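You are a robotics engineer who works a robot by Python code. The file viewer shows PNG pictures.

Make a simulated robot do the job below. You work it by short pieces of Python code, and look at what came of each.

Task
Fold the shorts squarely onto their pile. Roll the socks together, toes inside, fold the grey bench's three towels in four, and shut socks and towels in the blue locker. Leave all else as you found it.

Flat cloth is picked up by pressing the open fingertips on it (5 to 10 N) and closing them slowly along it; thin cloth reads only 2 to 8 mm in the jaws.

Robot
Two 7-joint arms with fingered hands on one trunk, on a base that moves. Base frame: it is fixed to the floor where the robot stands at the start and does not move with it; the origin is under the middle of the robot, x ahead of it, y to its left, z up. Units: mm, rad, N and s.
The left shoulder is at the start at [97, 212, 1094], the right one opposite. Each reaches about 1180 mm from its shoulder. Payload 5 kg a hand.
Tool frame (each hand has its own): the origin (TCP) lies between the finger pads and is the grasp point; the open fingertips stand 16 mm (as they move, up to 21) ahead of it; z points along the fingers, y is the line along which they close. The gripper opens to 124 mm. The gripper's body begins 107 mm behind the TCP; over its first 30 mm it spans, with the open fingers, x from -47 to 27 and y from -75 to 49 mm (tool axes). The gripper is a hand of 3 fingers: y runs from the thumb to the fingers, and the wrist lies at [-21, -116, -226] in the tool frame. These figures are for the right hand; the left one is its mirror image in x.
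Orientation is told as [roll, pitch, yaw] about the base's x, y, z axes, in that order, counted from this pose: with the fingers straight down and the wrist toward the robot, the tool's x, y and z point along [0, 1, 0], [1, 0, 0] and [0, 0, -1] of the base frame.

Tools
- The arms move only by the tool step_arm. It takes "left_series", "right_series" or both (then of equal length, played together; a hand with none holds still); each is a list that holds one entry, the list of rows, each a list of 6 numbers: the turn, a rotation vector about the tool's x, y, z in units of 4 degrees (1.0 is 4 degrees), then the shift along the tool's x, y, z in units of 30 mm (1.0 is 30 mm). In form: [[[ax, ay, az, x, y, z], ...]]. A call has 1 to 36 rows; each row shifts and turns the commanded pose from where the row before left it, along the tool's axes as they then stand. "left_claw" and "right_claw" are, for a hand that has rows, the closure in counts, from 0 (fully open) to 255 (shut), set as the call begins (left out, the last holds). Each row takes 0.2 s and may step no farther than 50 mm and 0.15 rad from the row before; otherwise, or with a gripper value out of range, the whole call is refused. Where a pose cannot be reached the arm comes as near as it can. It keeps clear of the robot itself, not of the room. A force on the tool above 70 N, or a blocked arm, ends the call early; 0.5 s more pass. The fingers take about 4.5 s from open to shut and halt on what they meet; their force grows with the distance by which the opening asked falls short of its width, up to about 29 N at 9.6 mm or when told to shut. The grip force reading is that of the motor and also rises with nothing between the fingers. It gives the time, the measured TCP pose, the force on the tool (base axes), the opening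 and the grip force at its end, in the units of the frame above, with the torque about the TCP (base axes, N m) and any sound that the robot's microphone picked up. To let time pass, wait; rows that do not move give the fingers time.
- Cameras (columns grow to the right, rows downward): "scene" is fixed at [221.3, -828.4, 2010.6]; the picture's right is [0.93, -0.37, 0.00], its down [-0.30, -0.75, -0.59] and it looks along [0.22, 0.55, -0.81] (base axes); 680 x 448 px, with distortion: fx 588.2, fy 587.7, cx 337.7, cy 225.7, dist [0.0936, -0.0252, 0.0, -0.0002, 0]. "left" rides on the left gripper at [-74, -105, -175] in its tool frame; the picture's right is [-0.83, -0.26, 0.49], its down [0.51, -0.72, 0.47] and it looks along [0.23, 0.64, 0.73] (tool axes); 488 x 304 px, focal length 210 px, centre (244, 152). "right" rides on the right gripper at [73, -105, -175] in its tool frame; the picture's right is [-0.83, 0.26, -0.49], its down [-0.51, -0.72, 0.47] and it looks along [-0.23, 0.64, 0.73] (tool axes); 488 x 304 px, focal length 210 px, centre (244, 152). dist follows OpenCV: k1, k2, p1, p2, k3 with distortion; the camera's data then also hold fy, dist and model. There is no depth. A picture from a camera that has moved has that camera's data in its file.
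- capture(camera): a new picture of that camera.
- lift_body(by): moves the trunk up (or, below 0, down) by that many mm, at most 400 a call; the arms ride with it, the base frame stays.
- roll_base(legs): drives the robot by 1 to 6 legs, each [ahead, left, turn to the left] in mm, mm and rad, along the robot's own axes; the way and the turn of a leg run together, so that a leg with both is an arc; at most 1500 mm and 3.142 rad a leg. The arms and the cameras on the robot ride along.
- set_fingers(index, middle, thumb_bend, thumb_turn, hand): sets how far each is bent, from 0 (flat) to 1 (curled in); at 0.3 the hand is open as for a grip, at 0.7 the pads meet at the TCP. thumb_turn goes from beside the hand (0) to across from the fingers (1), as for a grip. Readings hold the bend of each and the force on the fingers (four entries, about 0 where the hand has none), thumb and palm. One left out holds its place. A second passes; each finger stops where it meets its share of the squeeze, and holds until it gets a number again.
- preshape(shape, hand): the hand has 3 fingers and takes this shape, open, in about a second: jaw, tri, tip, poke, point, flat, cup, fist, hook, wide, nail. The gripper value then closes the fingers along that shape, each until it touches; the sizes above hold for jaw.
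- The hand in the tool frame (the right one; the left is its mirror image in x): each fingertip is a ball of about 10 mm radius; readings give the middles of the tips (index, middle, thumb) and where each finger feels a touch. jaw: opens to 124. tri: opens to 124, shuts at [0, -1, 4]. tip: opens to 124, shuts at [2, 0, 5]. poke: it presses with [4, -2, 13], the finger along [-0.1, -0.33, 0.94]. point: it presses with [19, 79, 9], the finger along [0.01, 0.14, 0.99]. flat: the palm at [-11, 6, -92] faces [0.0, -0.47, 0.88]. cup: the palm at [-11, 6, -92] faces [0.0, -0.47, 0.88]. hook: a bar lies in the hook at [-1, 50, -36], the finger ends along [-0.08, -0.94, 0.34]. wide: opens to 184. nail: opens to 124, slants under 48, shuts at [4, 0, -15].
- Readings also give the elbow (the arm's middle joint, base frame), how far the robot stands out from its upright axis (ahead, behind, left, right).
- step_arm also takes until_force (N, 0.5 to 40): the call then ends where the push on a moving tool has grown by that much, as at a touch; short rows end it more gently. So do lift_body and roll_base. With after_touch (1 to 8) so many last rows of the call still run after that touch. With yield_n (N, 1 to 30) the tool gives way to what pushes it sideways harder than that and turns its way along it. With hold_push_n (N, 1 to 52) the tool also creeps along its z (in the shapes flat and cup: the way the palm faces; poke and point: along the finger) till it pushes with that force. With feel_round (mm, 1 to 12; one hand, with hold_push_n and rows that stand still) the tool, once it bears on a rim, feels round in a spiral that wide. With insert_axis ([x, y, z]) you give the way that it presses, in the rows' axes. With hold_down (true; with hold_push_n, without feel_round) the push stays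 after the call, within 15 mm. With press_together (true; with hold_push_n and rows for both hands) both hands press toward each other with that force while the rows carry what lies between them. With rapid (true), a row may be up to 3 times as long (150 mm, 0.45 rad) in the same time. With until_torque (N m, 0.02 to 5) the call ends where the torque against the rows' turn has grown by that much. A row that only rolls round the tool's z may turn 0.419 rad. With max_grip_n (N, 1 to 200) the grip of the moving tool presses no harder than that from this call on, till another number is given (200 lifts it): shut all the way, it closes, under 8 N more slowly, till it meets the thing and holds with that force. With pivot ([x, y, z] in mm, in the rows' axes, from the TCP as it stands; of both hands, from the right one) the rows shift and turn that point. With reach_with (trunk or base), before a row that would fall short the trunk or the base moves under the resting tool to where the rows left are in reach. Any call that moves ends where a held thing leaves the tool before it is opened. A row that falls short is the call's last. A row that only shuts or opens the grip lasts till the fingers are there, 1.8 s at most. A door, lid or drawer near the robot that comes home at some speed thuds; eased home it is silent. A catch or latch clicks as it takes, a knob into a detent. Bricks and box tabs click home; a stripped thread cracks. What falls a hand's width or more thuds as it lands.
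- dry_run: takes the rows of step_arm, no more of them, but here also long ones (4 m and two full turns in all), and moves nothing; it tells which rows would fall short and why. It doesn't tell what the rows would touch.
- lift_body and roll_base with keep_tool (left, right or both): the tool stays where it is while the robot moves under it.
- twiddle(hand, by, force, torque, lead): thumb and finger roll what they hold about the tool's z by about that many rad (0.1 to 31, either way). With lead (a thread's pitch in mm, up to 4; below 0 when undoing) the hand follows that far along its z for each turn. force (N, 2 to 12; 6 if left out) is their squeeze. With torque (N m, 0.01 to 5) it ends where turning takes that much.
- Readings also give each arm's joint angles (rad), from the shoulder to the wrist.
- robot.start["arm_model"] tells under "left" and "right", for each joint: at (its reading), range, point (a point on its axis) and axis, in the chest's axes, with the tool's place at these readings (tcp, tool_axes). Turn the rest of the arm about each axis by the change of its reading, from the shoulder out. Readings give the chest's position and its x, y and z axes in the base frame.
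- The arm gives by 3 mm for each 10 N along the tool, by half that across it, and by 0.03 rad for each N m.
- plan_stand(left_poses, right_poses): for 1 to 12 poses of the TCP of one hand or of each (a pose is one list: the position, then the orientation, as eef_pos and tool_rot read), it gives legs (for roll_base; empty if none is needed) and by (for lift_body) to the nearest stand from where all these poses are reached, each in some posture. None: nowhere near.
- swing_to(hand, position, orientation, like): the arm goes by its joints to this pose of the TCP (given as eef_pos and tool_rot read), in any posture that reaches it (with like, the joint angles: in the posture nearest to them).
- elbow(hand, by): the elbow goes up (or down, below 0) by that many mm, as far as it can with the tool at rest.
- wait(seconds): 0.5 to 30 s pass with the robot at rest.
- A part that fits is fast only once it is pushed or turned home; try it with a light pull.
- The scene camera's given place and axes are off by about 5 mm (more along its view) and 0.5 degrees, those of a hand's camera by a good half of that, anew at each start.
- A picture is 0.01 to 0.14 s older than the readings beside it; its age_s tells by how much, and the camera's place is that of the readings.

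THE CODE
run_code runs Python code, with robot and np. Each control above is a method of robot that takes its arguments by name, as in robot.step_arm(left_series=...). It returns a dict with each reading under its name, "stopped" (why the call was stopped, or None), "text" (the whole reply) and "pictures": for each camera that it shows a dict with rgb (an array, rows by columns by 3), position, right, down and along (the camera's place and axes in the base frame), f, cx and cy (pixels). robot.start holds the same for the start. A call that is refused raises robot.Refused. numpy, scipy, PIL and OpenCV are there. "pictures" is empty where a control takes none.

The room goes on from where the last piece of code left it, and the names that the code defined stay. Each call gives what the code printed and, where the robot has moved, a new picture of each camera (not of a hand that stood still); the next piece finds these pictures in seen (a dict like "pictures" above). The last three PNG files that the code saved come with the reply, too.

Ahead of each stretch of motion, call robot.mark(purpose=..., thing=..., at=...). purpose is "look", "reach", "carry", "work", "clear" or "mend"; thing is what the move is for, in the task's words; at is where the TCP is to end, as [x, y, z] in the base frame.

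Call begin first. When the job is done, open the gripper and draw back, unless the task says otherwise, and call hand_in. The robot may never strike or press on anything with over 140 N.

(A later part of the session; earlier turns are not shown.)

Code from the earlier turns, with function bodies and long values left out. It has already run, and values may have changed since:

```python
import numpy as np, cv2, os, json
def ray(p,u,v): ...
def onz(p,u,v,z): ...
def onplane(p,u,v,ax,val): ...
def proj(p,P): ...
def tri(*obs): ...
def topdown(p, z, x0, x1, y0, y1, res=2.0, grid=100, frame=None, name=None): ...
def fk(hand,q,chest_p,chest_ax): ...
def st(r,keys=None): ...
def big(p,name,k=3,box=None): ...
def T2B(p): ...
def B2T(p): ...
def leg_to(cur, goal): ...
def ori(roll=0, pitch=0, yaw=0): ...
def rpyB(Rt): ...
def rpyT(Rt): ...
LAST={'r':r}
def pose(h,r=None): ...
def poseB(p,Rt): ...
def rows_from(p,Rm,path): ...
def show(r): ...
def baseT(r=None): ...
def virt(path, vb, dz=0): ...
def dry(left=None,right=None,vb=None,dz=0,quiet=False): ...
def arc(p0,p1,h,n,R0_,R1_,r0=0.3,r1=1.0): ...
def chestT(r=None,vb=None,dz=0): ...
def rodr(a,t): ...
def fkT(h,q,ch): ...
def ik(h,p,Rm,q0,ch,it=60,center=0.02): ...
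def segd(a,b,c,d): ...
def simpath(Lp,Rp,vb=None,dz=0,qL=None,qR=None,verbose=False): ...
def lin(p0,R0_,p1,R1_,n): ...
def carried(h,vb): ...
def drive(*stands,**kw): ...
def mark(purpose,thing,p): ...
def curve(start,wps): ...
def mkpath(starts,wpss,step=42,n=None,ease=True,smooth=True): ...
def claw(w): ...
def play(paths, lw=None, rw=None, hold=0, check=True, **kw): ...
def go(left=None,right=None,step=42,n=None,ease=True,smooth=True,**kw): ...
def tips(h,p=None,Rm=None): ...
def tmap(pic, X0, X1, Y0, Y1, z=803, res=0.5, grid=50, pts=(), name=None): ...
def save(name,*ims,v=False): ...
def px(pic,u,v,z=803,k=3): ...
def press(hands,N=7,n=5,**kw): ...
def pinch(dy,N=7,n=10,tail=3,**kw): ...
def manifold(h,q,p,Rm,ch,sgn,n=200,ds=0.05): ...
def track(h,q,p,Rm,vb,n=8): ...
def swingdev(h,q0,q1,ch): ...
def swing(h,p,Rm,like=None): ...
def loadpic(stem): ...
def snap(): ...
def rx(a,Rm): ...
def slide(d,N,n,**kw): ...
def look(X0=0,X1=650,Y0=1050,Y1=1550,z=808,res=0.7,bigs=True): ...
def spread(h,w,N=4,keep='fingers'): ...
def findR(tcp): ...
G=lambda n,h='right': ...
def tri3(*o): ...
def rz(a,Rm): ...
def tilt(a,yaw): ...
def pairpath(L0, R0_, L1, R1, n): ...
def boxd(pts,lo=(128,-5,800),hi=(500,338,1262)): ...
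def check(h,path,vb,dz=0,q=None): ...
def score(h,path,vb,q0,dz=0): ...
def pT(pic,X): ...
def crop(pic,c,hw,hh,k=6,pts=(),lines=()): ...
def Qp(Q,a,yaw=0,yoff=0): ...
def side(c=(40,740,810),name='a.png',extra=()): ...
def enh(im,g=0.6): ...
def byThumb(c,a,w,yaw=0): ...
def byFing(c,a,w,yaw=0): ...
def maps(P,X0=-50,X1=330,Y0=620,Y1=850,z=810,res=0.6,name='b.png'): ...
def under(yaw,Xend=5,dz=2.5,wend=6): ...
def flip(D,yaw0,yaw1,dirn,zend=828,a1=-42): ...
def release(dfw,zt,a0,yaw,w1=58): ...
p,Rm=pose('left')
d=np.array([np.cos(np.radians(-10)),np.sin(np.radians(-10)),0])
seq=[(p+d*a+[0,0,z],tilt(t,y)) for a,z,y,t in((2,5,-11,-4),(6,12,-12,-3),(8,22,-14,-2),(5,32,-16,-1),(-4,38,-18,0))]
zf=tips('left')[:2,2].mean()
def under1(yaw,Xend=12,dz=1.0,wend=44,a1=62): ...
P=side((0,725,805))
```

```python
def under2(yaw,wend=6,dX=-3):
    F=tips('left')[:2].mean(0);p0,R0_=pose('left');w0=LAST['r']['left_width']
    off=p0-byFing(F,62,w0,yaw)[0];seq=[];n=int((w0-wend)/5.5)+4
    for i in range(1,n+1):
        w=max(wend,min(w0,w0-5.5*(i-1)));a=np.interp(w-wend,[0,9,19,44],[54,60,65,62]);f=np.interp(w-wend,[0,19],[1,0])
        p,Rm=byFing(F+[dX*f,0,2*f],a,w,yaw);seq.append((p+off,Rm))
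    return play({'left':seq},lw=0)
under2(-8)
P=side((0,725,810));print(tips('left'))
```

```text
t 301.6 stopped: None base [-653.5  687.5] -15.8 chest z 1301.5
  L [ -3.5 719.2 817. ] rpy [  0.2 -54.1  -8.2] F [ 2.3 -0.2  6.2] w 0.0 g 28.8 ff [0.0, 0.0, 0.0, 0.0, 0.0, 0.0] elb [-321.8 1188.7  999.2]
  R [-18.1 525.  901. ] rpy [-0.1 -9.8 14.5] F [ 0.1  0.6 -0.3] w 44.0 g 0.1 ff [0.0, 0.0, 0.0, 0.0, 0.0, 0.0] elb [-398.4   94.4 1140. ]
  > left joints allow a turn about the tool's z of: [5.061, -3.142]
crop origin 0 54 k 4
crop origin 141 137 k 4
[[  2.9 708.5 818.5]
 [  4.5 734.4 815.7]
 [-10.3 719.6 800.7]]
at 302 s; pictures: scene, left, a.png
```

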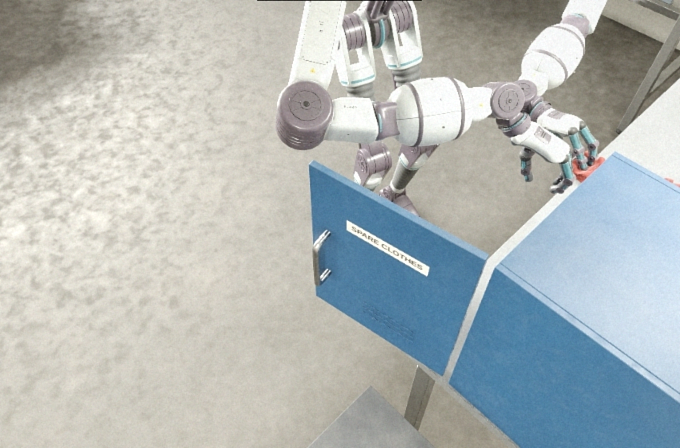

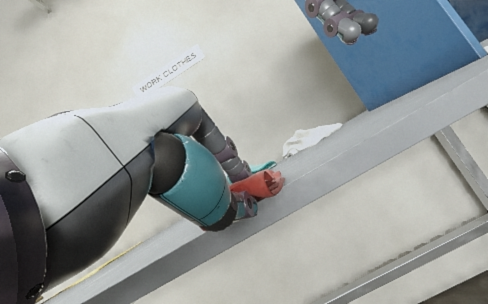

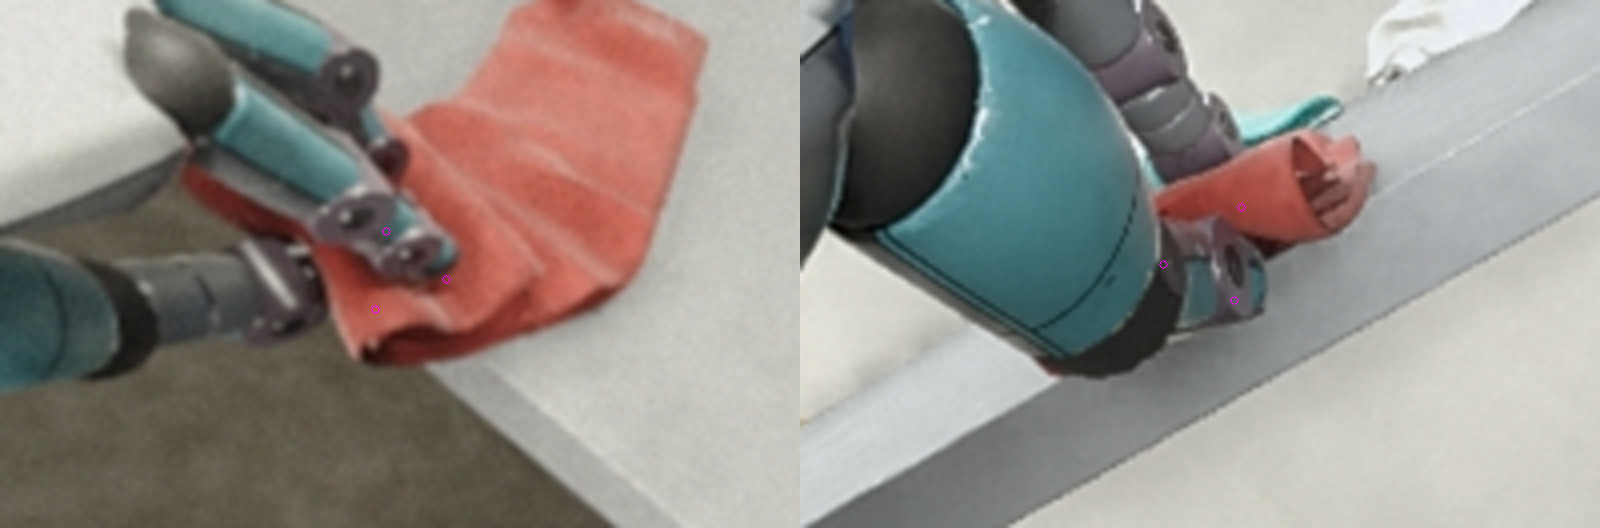

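```python
def flip(rho,yaw0,yaw1,dirn,a0=54,zend=829,a1=-42,extra=0,k=0.92):
    T=tips('left');Q0=(T[:2].mean(0)+T[2])/2;p0,R0_=pose('left');loc=R0_.T@(Q0-p0)
    d=np.array([np.cos(np.radians(dirn)),np.sin(np.radians(dirn)),0]);w=[]
    te=np.degrees(np.arcsin(np.clip((zend-Q0[2])/rho,0,0.9)))
    for th,a in((152,a0-12),(120,18),(78,-14),(te,a1)):
        f=(1+np.cos(np.radians(th)))/2
        q=Q0+d*(2*rho*f+extra*f);q[2]=Q0[2]+rho*np.sin(np.radians(th))*(1 if th==te else k);Rm=tilt(a,yaw0+(yaw1-yaw0)*min(1,f/0.9));w.append((q-Rm@loc,Rm))
    return go(left=w,step=30)
mark('work','socks',(90,722,829))
flip(46,-8,10,1,extra=4)
P=side((70,725,820));print(tips('left'));maps(P,X0=-30,X1=300,Y1=900)
```

```text
t 305.2 stopped: None base [-653.6  687.6] -15.8 chest z 1301.1
  L [ 96.4 722.6 826. ] rpy [ 0.  42.2  9.9] F [-0.8  0.8  1.3] w 0.0 g 28.5 ff [0.0, 0.0, 0.1, 0.0, 0.1, 0.1] elb [-162.  1061.9 1060.9]
  R [-17.7 525.1 901.3] rpy [-0.1 -9.8 14.5] F [0.6 0.8 0. ] w 44.0 g 0.2 ff [0.1, 0.1, 0.0, 0.1, 0.0, 0.1] elb [-398.4   94.4 1140. ]
  > left joints allow a turn about the tool's z of: [2.269, -1.745]
crop origin 40 33 k 4
crop origin 150 150 k 4
[[ 98.5 715.2 817. ]
 [ 92.7 737.9 819.6]
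 [ 81.8 720.5 833.3]]
at 305 s; pictures: scene, left, a.png, b.png
```

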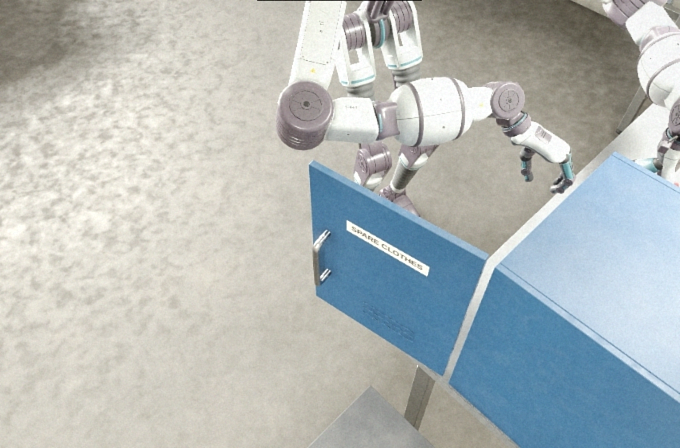

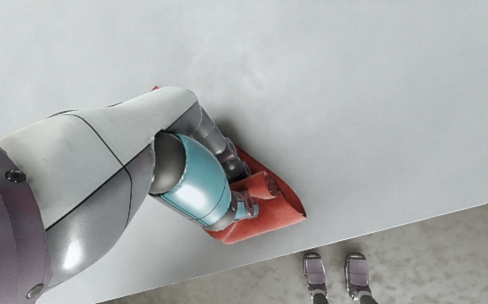

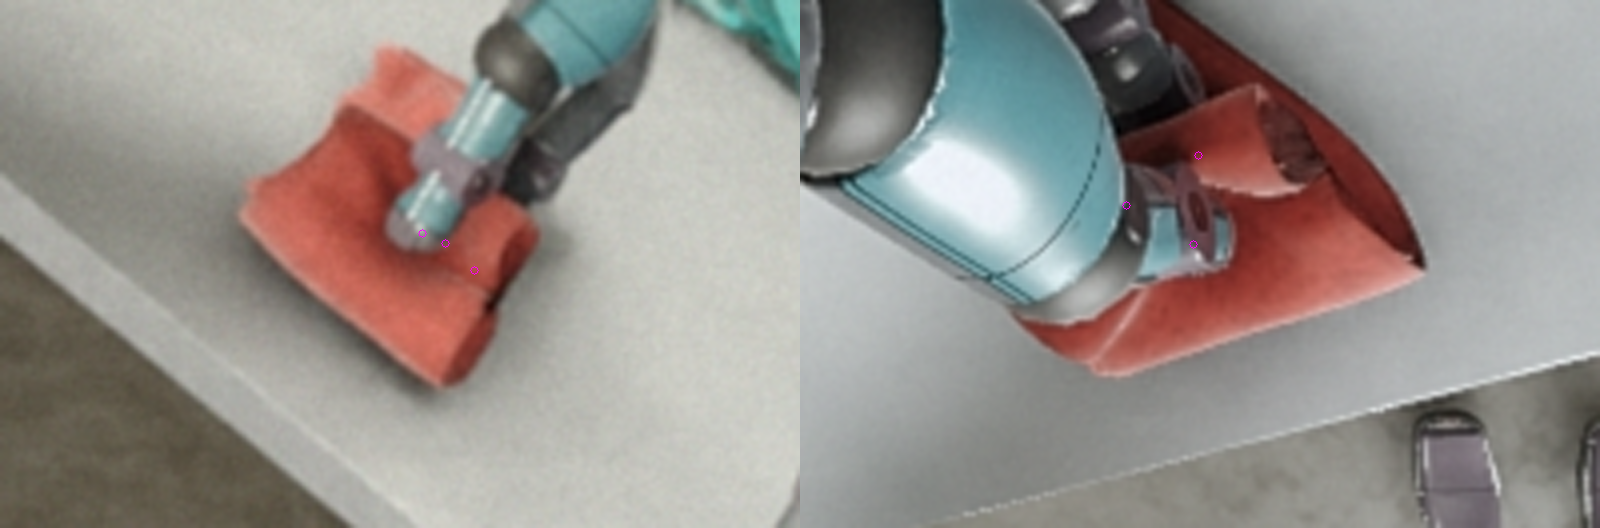

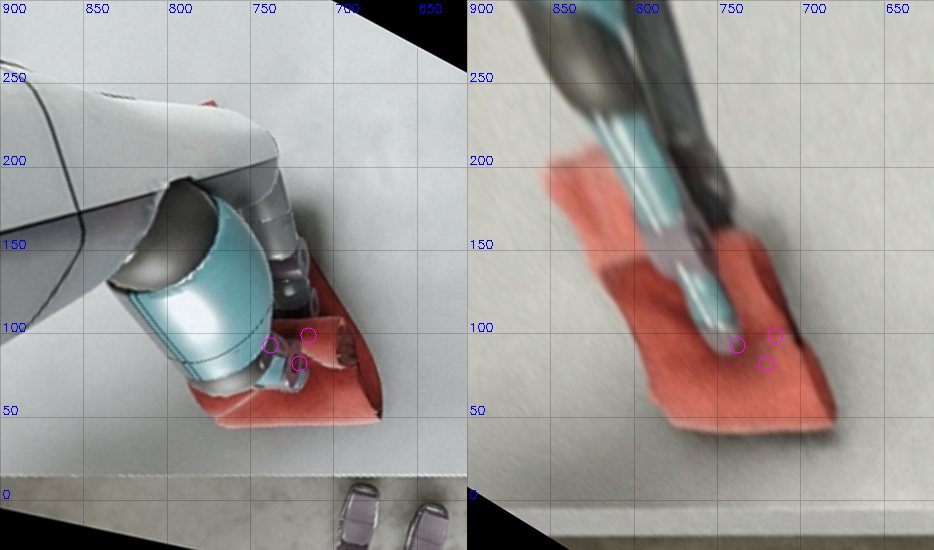

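```python
def release(dfw,zt,a0,yaw,w1=50,zf=824):
    c0=tips('left')[2];w0=LAST['r']['left_width'];p0,_=pose('left');n=int((w1-w0)/5.5)+3
    d=np.array([np.cos(np.radians(yaw)),np.sin(np.radians(yaw)),0])
    off=p0-byThumb(c0,a0,w0,yaw)[0];seq=[];a=a0
    fr=[0,0,0.15,0.42,0.7,0.9]+[1]*20;dec=[1,1,0.7,0.35,0.1]+[0]*20
    for i in range(n):
        w=min(w1,w0+max(0,5.5*(i-1.3)));c=c0+d*dfw*fr[i];c[2]=c0[2]+(zt-c0[2])*fr[i]
        want=-np.degrees(np.arcsin(np.clip((c[2]-zf)/(21+w),-0.2,1)))
        a=min(a+(3 if i<2 else 8.2),max(a,want))
        p,Rm=byThumb(c,a,w,yaw);seq.append((p+off*dec[i],Rm))
    return play({'left':seq},lw=w1)
release(0,822,-42,10)
P=side((80,730,815));maps(P,X0=-30,X1=300,Y1=900)
```

```text
t 308.1 stopped: None base [-653.6  687.6] -15.8 chest z 1300.9
  L [116.3 726.2 826.7] rpy [-0.1 -2.4 10.4] F [ 0.   0.3 -0.2] w 42.4 g 1.0 ff [0.0, 0.1, 0.1, 0.0, 0.1, 0.0] elb [-204.6 1123.8 1051.9]
  R [-17.6 525.  901.2] rpy [-0.1 -9.8 14.5] F [ 0.5  0.5 -0.1] w 44.0 g 0.1 ff [0.1, 0.0, 0.0, 0.0, 0.0, 0.1] elb [-398.4   94.4 1140. ]
  > left joints allow a turn about the tool's z of: [4.189, -1.571]
crop origin 42 32 k 4
crop origin 148 169 k 4
at 308 s; pictures: scene, left, a.png, b.png
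```

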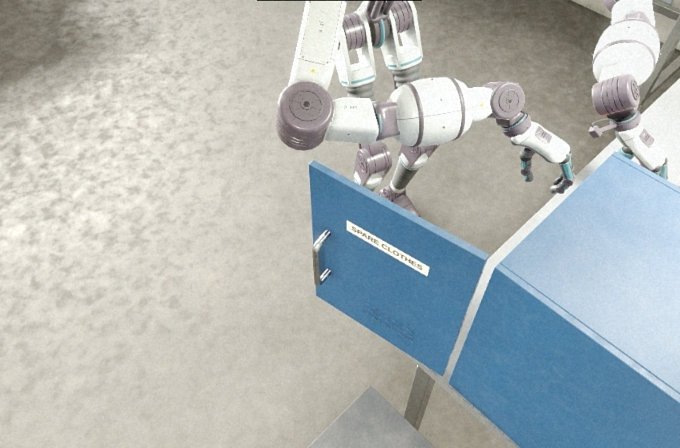

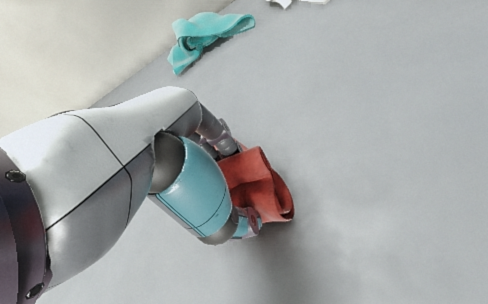

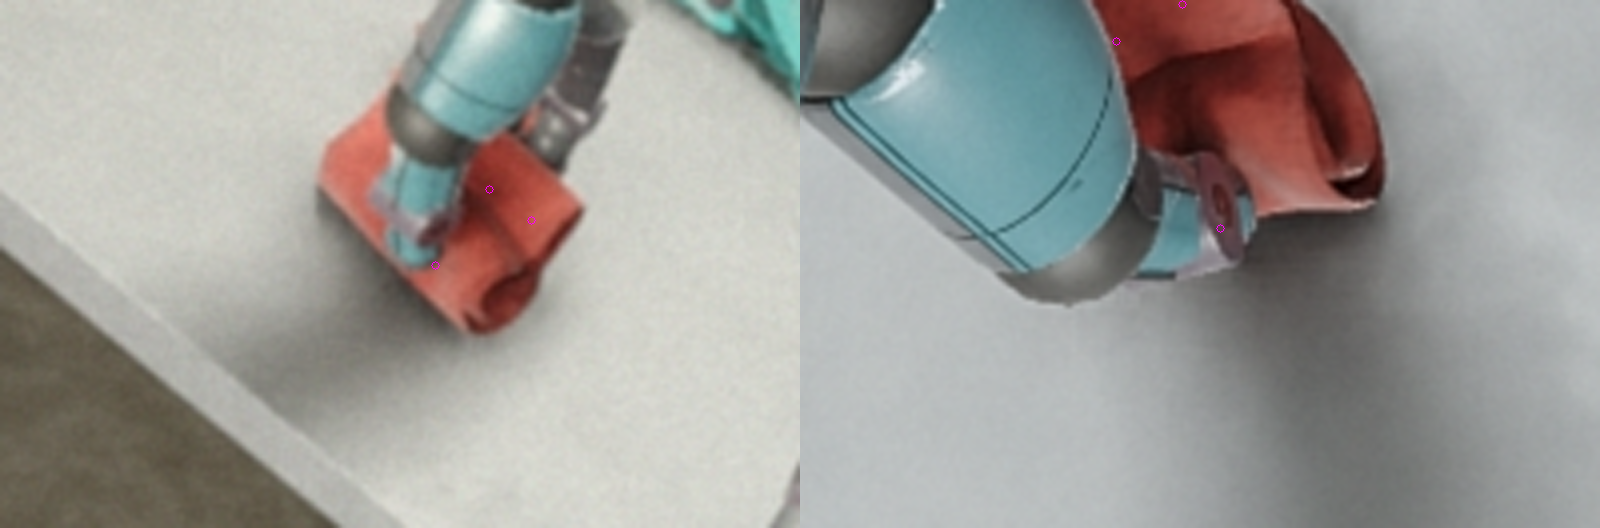

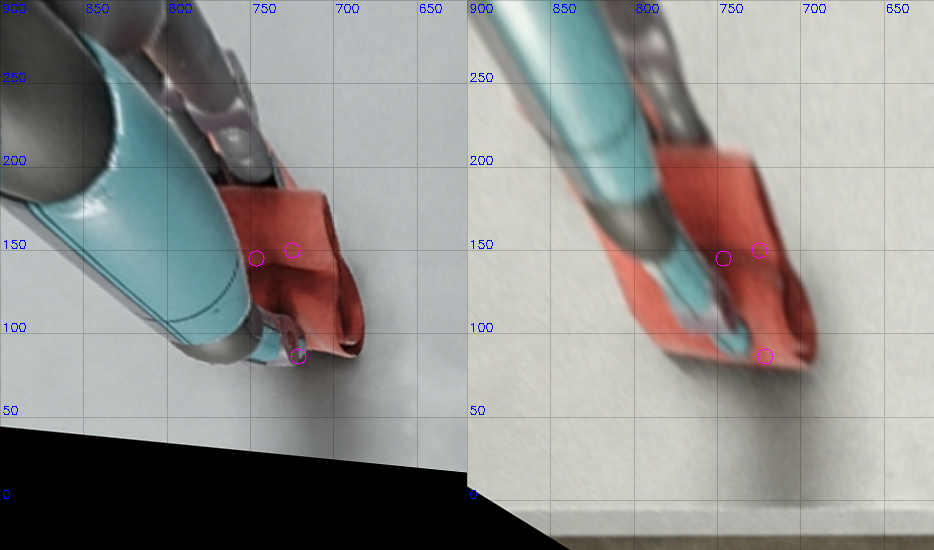

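```python
p,Rm=pose('left')
d=np.array([np.cos(np.radians(10)),np.sin(np.radians(10)),0])
seq=[(p+d*a+[0,0,z],tilt(t,10)) for a,z,t in((1,0,2),(4,0,0),(10,-1,-3),(18,0,-5),(26,5,-5),(31,14,-4),(32,25,-2),(28,36,0))]
play({'left':seq},lw=66)
P=side((110,735,815));maps(P,X0=-30,X1=330,Y1=900)
```

```text
t 310.2 stopped: None base [-653.6  687.6] -15.8 chest z 1301.3
  L [144.2 731.4 862.4] rpy [-0.2 -0.1  9.8] F [ 0.1  0.2 -0.7] w 64.6 g 0.0 ff [0.0, 0.0, 0.0, 0.0, 0.0, 0.0] elb [-189.8 1119.8 1071. ]
  R [-17.8 525.1 901.1] rpy [-0.1 -9.8 14.5] F [0.2 0.7 0. ] w 44.0 g 0.0 ff [0.1, 0.0, 0.0, 0.0, 0.0, 0.0] elb [-398.4   94.4 1140. ]
  > left joints allow a turn about the tool's z of: [4.014, -1.745]
crop origin 53 25 k 4
crop origin 164 172 k 4
at 310 s; pictures: scene, left, a.png, b.png
```

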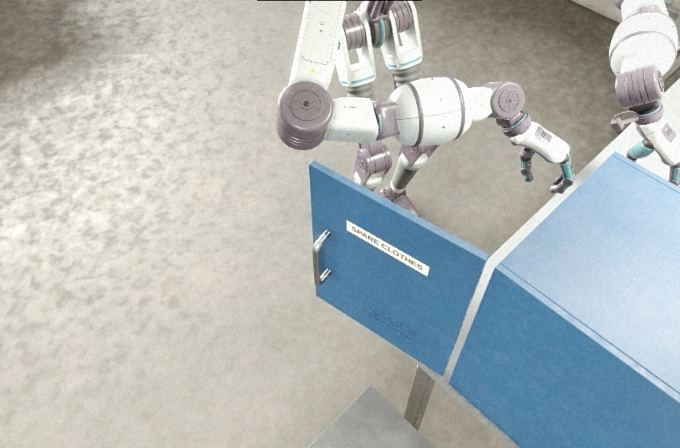

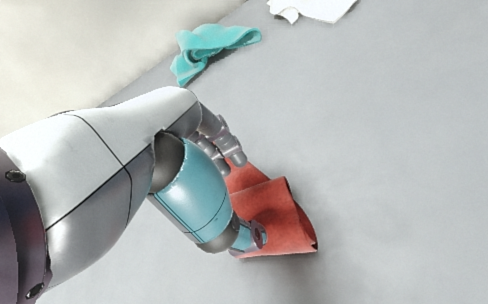

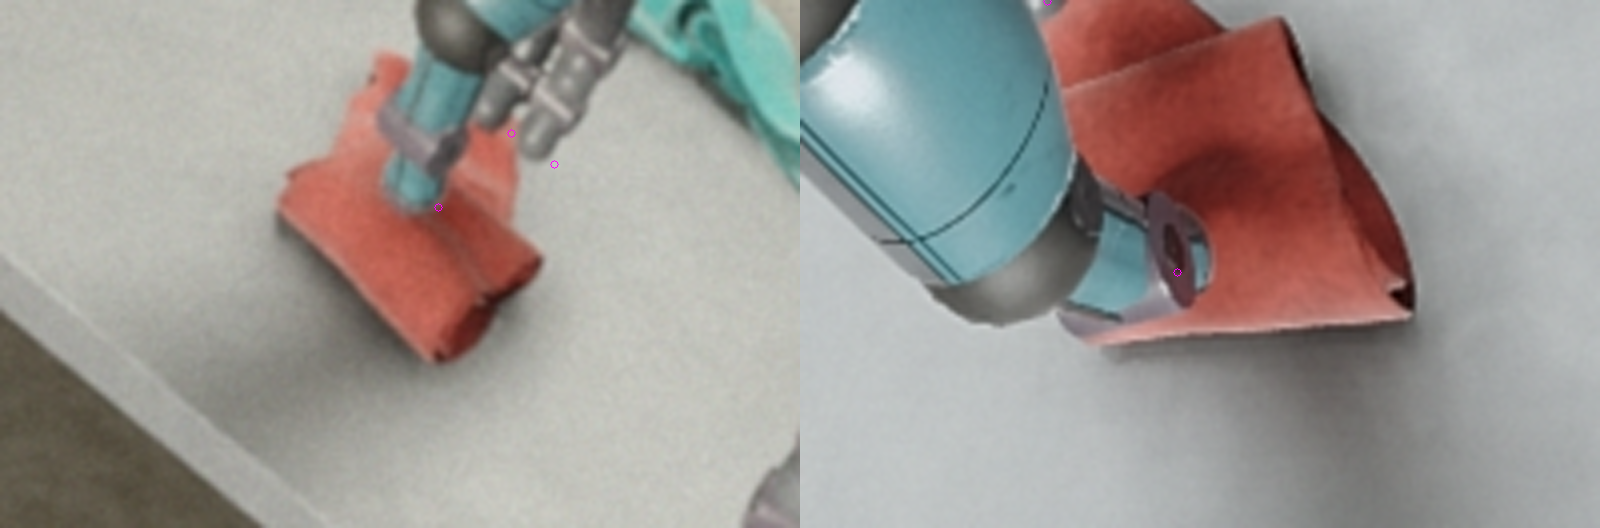

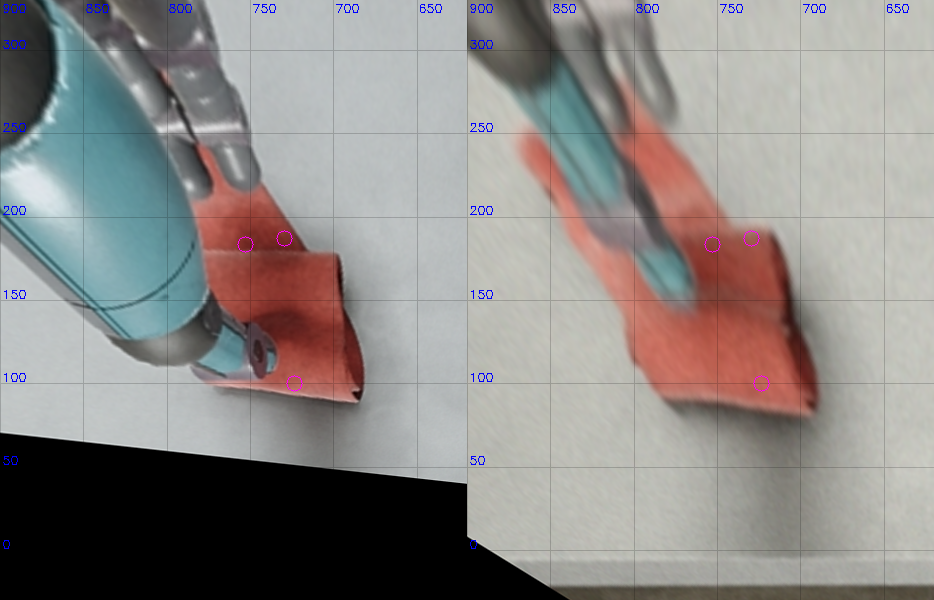

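```python
mark('work','socks',(-20,728,828))
go(left=[byFing((160,738,864),0,66,4),byFing((139,732,848),0,66,0),byFing((137,732,828),0,66,0)],step=25)
press(['left'],4,3)
zf=tips('left')[:2,2].mean();print(zf,tips('left'))
go(left=[byFing((23,724,zf),0,66,-8)],n=9,hold_push_n=4)
P=side((10,725,815));maps(P,X0=-70,X1=230,Y1=900)
```

```text
t 311.6 stopped: None base [-653.5  687.5] -15.8 chest z 1300.9
  L [ 93.3 731.8 832.9] rpy [ 0.4  0.3 -0.1] F [0.  0.1 0.3] w 64.6 g 0.2 ff [0.1, 0.0, 0.0, 0.0, 0.0, 0.0] elb [-213.7 1151.4 1069. ]
  R [-17.6 525.  901.3] rpy [-0.1 -9.8 14.5] F [0.5 0.6 0.2] w 44.0 g 0.0 ff [0.0, 0.1, 0.0, 0.0, 0.0, 0.0] elb [-398.4   94.4 1140. ]
  > left joints allow a turn about the tool's z of: [4.014, -1.745]
t 312.6 stopped: None base [-653.6  687.6] -15.8 chest z 1300.9
  L [ 93.3 731.8 829.5] rpy [ 0.4  0.2 -0.1] F [ 0.1 -0.   1.6] w 66.0 g 0.0 ff [0.1, 0.1, 0.0, 0.0, 0.0, 0.1] elb [-214.1 1150.5 1068.2]
  R [-17.7 525.  901.1] rpy [-0.1 -9.8 14.5] F [0.2 0.8 0.3] w 44.0 g 0.1 ff [0.1, 0.0, 0.1, 0.1, 0.0, 0.1] elb [-398.4   94.4 1140. ]
  > left joints allow a turn about the tool's z of: [4.014, -1.745]
824.296214274111 [[137.2 722.2 824.1]
 [136.1 746.7 824.5]
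 [ 48.2 731.4 826.1]]
t 314.8 stopped: None base [-653.5  687.5] -15.8 chest z 1300.9
  L [-19.1 730.1 826.3] rpy [-0.  -0.5 -7.9] F [1.4 0.1 4.9] w 66.0 g 0.0 ff [0.0, 0.1, 0.0, 0.1, 0.1, 0.0] elb [-255.1 1192.3 1066.8]
  R [-17.9 525.  901.3] rpy [-0.1 -9.8 14.5] F [0.5 0.7 0. ] w 44.0 g 0.2 ff [0.0, 0.0, 0.0, 0.1, 0.0, 0.0] elb [-398.4   94.4 1140. ]
  > left joints allow a turn about the tool's z of: [4.363, -1.571]
crop origin 5 49 k 4
crop origin 141 110 k 4
at 315 s; pictures: scene, left, a.png, b.png
```

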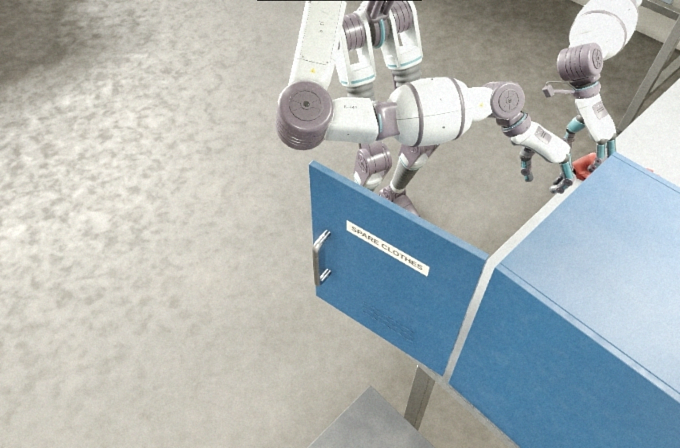

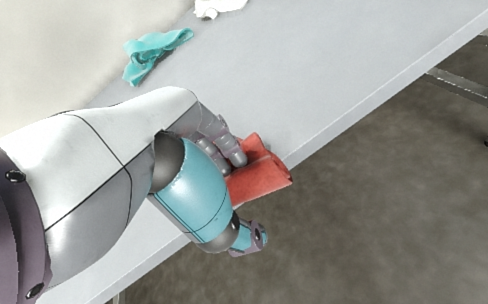

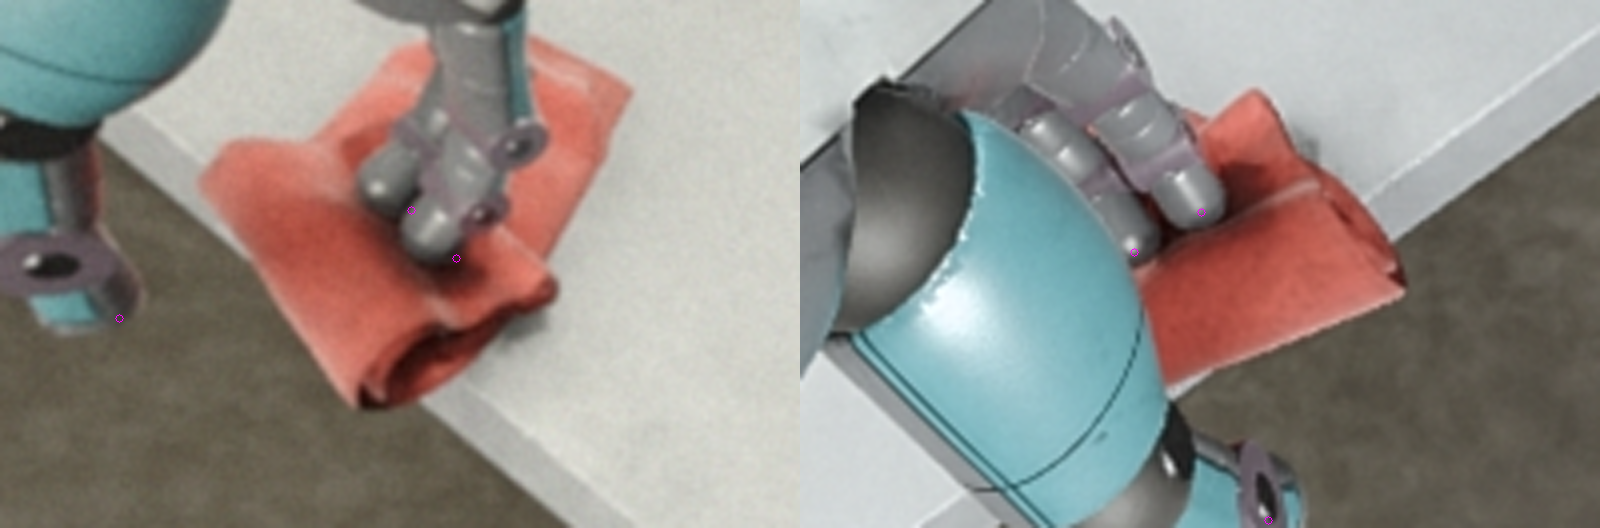

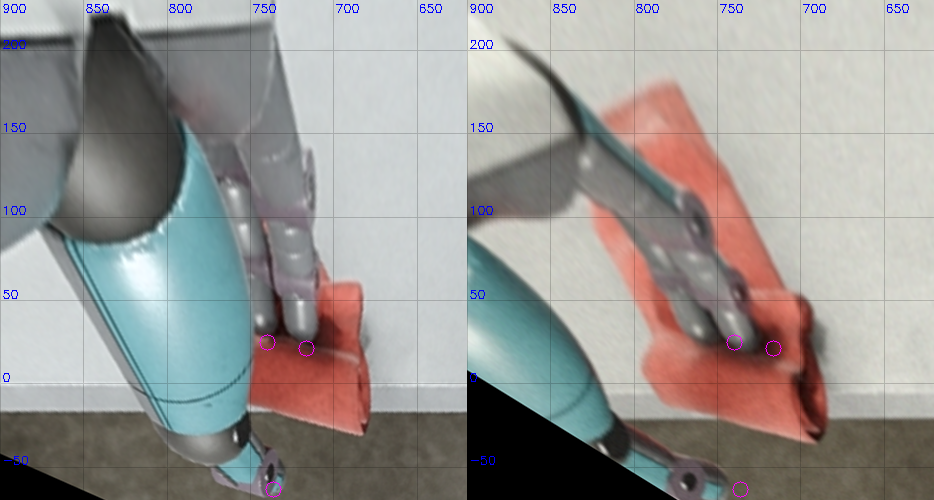

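```python
under1(-8,wend=50,dz=1.5)
Pm=snap()
under2(-8,wend=8)
P=snap();print(tips('left'))
save('a.png',crop(Pm['right'],(0,725,810),100,66,k=4),crop(Pm['left'],(0,725,810),100,66,k=4))
P=side((0,725,810),name='b.png')
```

```text
t 317.1 stopped: None base [-653.6  687.6] -15.8 chest z 1301.6
  L [ -8.5 727.9 793.9] rpy [ -0.2 -61.9  -7.9] F [0.4 0.4 2.3] w 49.8 g 0.1 ff [0.1, 0.0, 0.0, 0.0, 0.0, 0.1] elb [-346.4 1180.4  975.2]
  R [-17.9 525.  901.5] rpy [-0.1 -9.8 14.5] F [0.3 0.8 0.1] w 44.0 g 0.1 ff [0.0, 0.0, 0.1, 0.0, 0.1, 0.1] elb [-398.4   94.4 1140. ]
  > left joints allow a turn about the tool's z of: [4.887, -3.316]
t 319.6 stopped: None base [-653.6  687.6] -15.8 chest z 1301.5
  L [ -2.4 726.4 815.3] rpy [  0.1 -53.9  -8.1] F [-0.5  0.4 -0.8] w 18.6 g 4.8 ff [0.1, 0.0, 0.1, 0.0, 1.4, 0.1] elb [-339.1 1193.9  992.2]
  R [-17.8 525.  901.2] rpy [-0.1 -9.8 14.5] F [ 0.3  0.5 -0.2] w 44.0 g 0.1 ff [0.0, 0.1, 0.1, 0.1, 0.1, 0.0] elb [-398.4   94.4 1140. ]
  > left joints allow a turn about the tool's z of: [5.061, -3.316]
[[ 11.5 714.7 828.4]
 [ 16.9 740.1 831. ]
 [ -7.8 727.6 802.4]]
crop origin 0 54 k 4
crop origin 139 114 k 4
crop origin 0 54 k 4
crop origin 146 132 k 4
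at 320 s; pictures: scene, left, a.png, b.png
```

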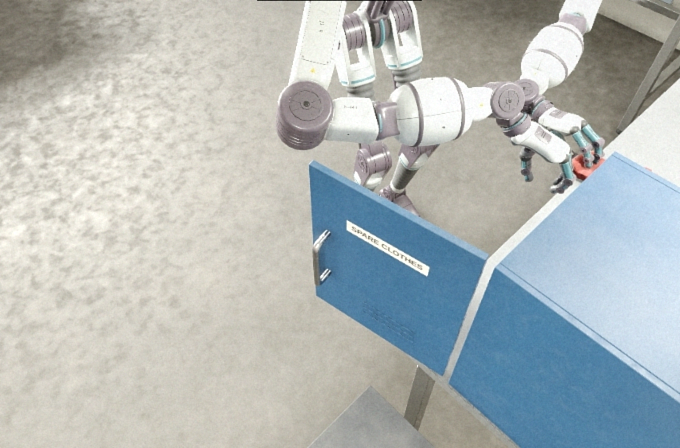

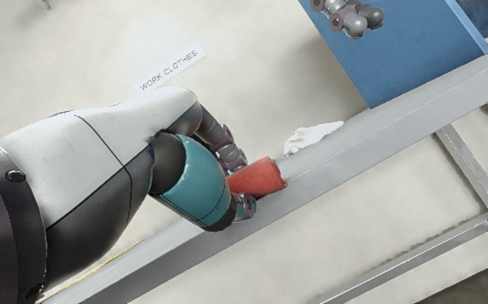

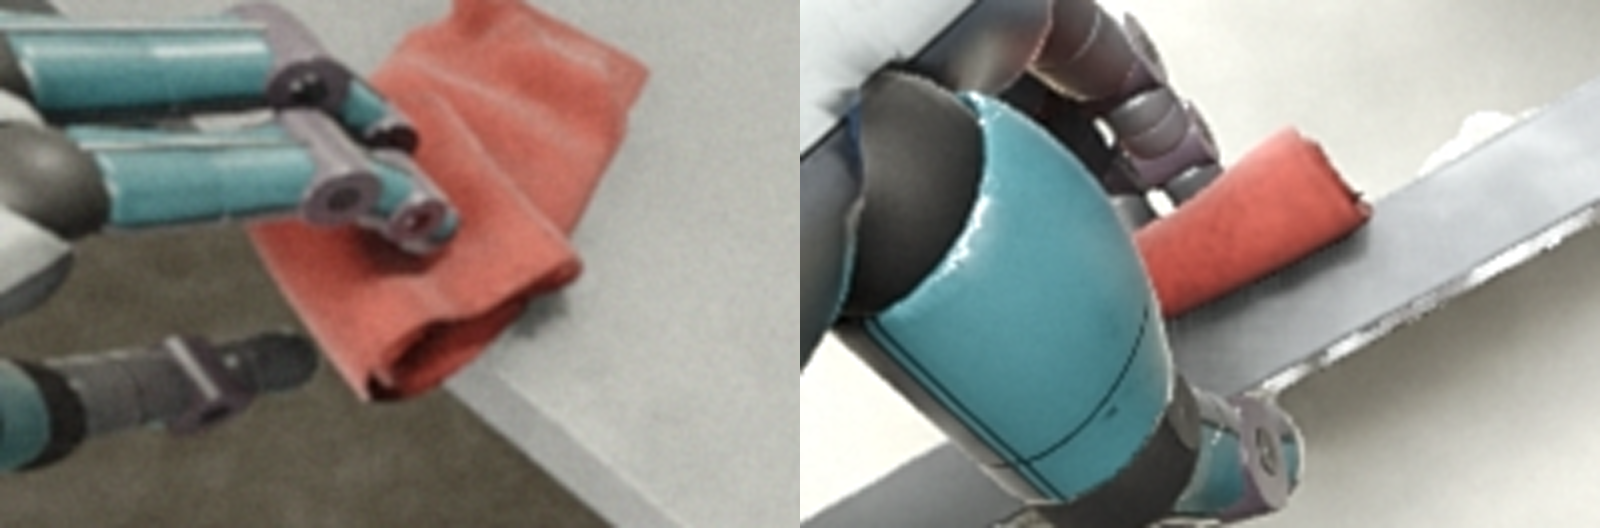

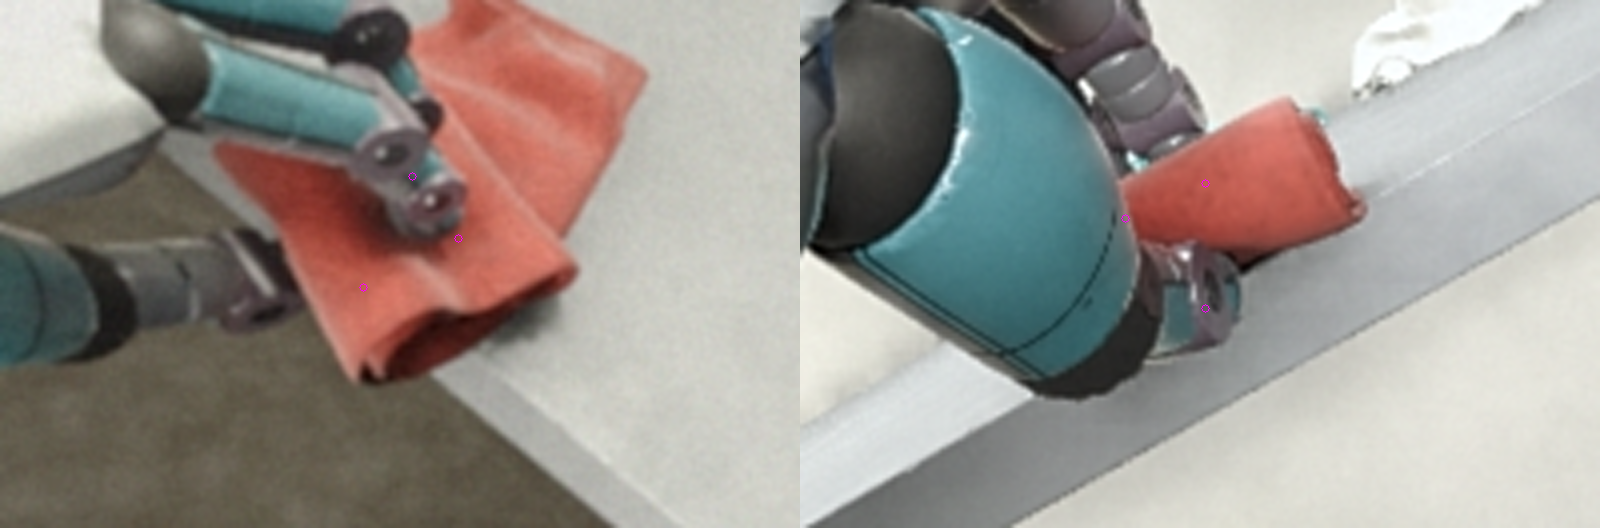

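```python
p,Rm=pose('left')
play({'left':lin(p,Rm,p+[-2,0,2],Rm,2)},lw=0,hold=3)
print(tips('left'))
P=side((0,725,810))
```

```text
t 321.5 stopped: None base [-653.6  687.6] -15.8 chest z 1301.5
  L [ -4.1 727.3 817.3] rpy [  0.1 -53.9  -8.2] F [ 1.1  0.4 -0.3] w 18.4 g 6.7 ff [0.0, 0.1, 0.0, 0.1, 0.0, 0.1] elb [-340.5 1195.4  993. ]
  R [-17.6 525.  901.1] rpy [-0.1 -9.8 14.5] F [0.3 0.6 0.2] w 44.0 g 0.0 ff [0.0, 0.0, 0.0, 0.1, 0.0, 0.0] elb [-398.4   94.4 1140. ]
  > left joints allow a turn about the tool's z of: [5.061, -3.316]
[[  9.4 717.7 830. ]
 [ 13.7 740.3 832.5]
 [ -9.9 728.4 806.4]]
crop origin 0 54 k 4
crop origin 147 134 k 4
at 322 s; pictures: scene, a.png
```

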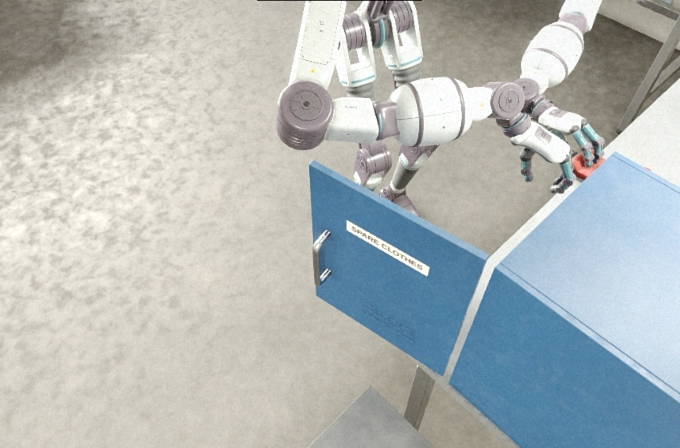

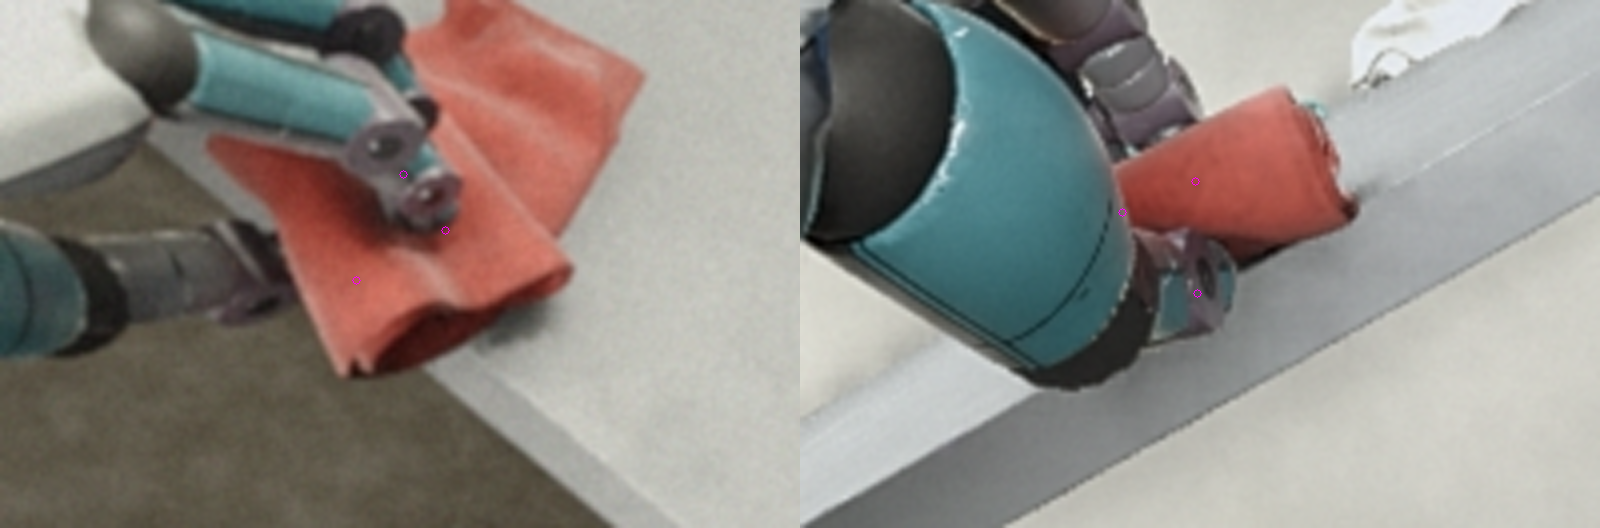

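```python
mark('work','socks',(108,762,830))
flip(53,-8,22,17,zend=831,extra=0,k=0.8)
P=side((85,750,820));print(tips('left'));maps(P,X0=-30,X1=230,Y1=900)
```

```text
t 325.1 stopped: None base [-653.6  687.6] -15.8 chest z 1301.1
  L [100.5 757.1 835.8] rpy [ 0.1 42.2 22.1] F [-0.5  0.5  1.5] w 10.8 g 29.3 ff [0.0, 0.0, 0.0, 0.1, 0.0, 0.1] elb [-187.6 1081.1 1038. ]
  R [-17.6 525.1 901.1] rpy [-0.1 -9.8 14.5] F [ 0.5  0.7 -0.2] w 44.0 g 0.2 ff [0.0, 0.1, 0.1, 0.0, 0.0, 0.0] elb [-398.4   94.4 1140. ]
  > left joints allow a turn about the tool's z of: [2.443, -1.745]
crop origin 35 20 k 4
crop origin 153 137 k 4
[[111.5 751.  822.8]
 [104.6 775.9 821.9]
 [ 90.2 754.3 841. ]]
at 326 s; pictures: scene, left, a.png, b.png
```

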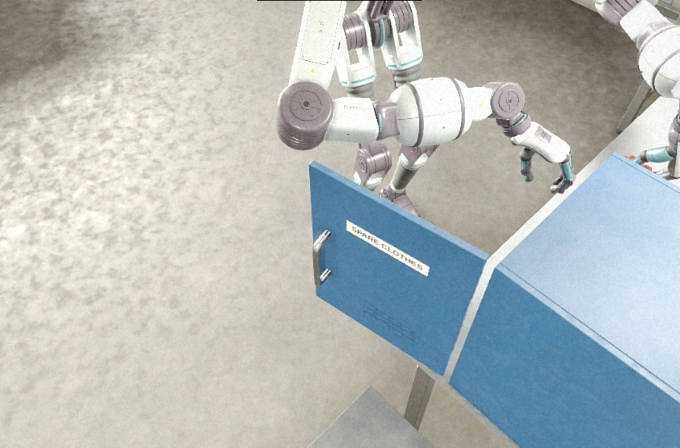

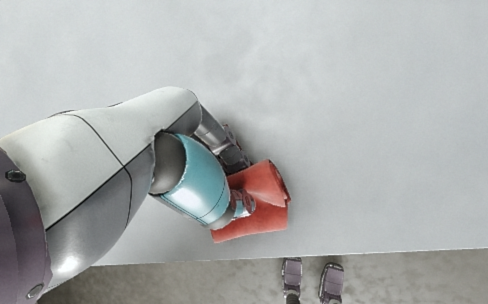

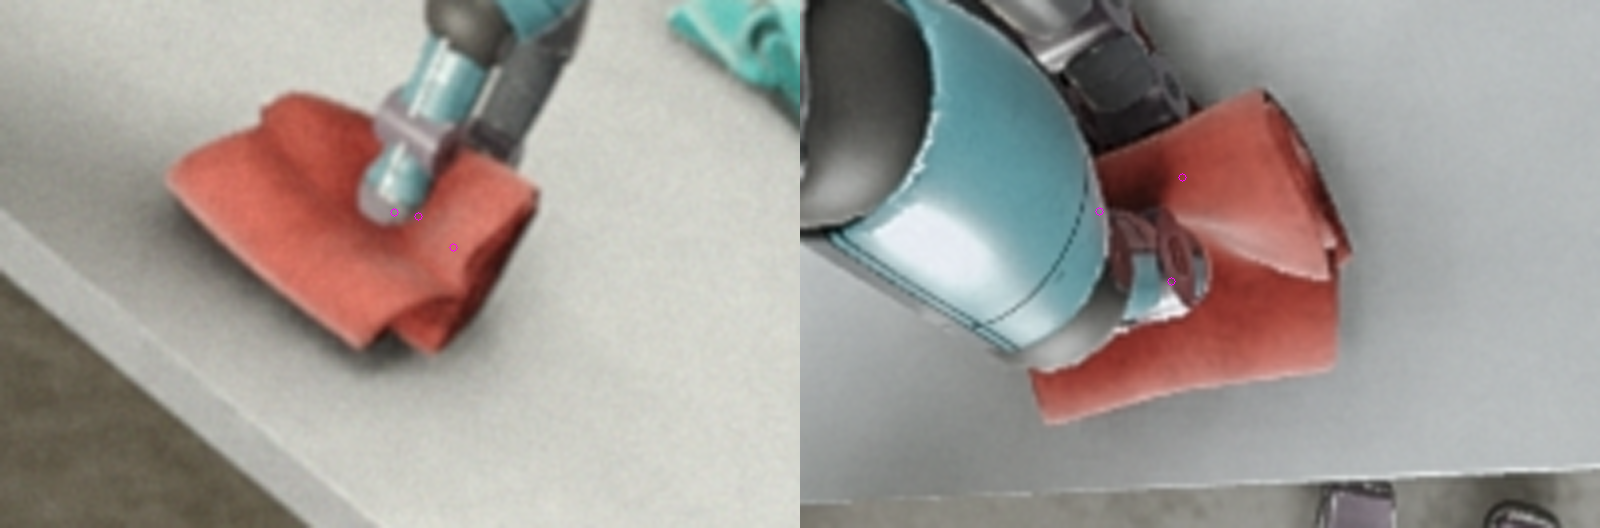

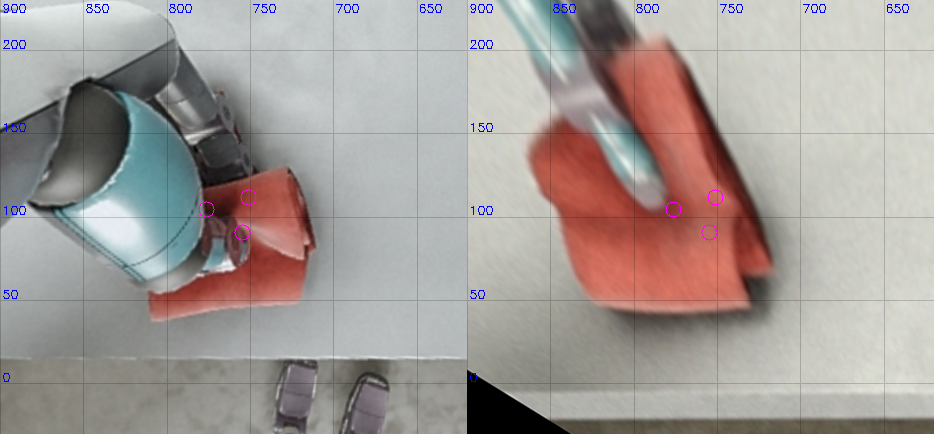

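```python
def release2(yaw,a0=-42,w1=66,fw=44):
    F=tips('left')[:2].mean(0);w0=LAST['r']['left_width'];p0,_=pose('left')
    off=p0-byFing(F,a0,w0,yaw)[0];d=np.array([np.cos(np.radians(yaw)),np.sin(np.radians(yaw)),0]);seq=[]
    tab=[(0,0,a0),(0,0,a0),(0,0,a0),(0.03,0,a0),(0.12,0,a0+2),(0.28,0,a0+5),(0.5,1,a0+8),(0.72,3,a0+12),(0.9,7,a0+16),(1,14,a0+21),(1.03,23,a0+27),(1,32,a0+33),(0.9,39,a0+38),(0.75,43,0)]
    for i,(f,z,a) in enumerate(tab):
        w=min(w1,w0+max(0,5.5*(i-1.5)));p,Rm=byFing(F+d*fw*f+[0,0,z],a,w,yaw);seq.append((p+off*max(0,1-i/6),Rm))
    return play({'left':seq},lw=w1)
release2(22)
P=side((95,760,815));maps(P,X0=-30,X1=260,Y0=660,Y1=900)
```

```text
t 333.0 stopped: None base [-653.6  687.6] -15.8 chest z 1300.9
  L [ 98.9 759.5 869.6] rpy [-0.2  0.  22.1] F [-0.   0.2  0. ] w 67.0 g 0.0 ff [0.0, 0.0, 0.1, 0.1, 0.1, 0.0] elb [-215.  1129.  1043.9]
  R [-17.8 525.  901.3] rpy [-0.1 -9.8 14.5] F [0.2 1.  0. ] w 44.0 g 0.1 ff [0.1, 0.0, 0.0, 0.0, 0.0, 0.0] elb [-398.4   94.4 1140. ]
  > left joints allow a turn about the tool's z of: [4.363, -1.396]
crop origin 35 17 k 4
crop origin 163 147 k 4
at 333 s; pictures: scene, left, a.png, b.png
```

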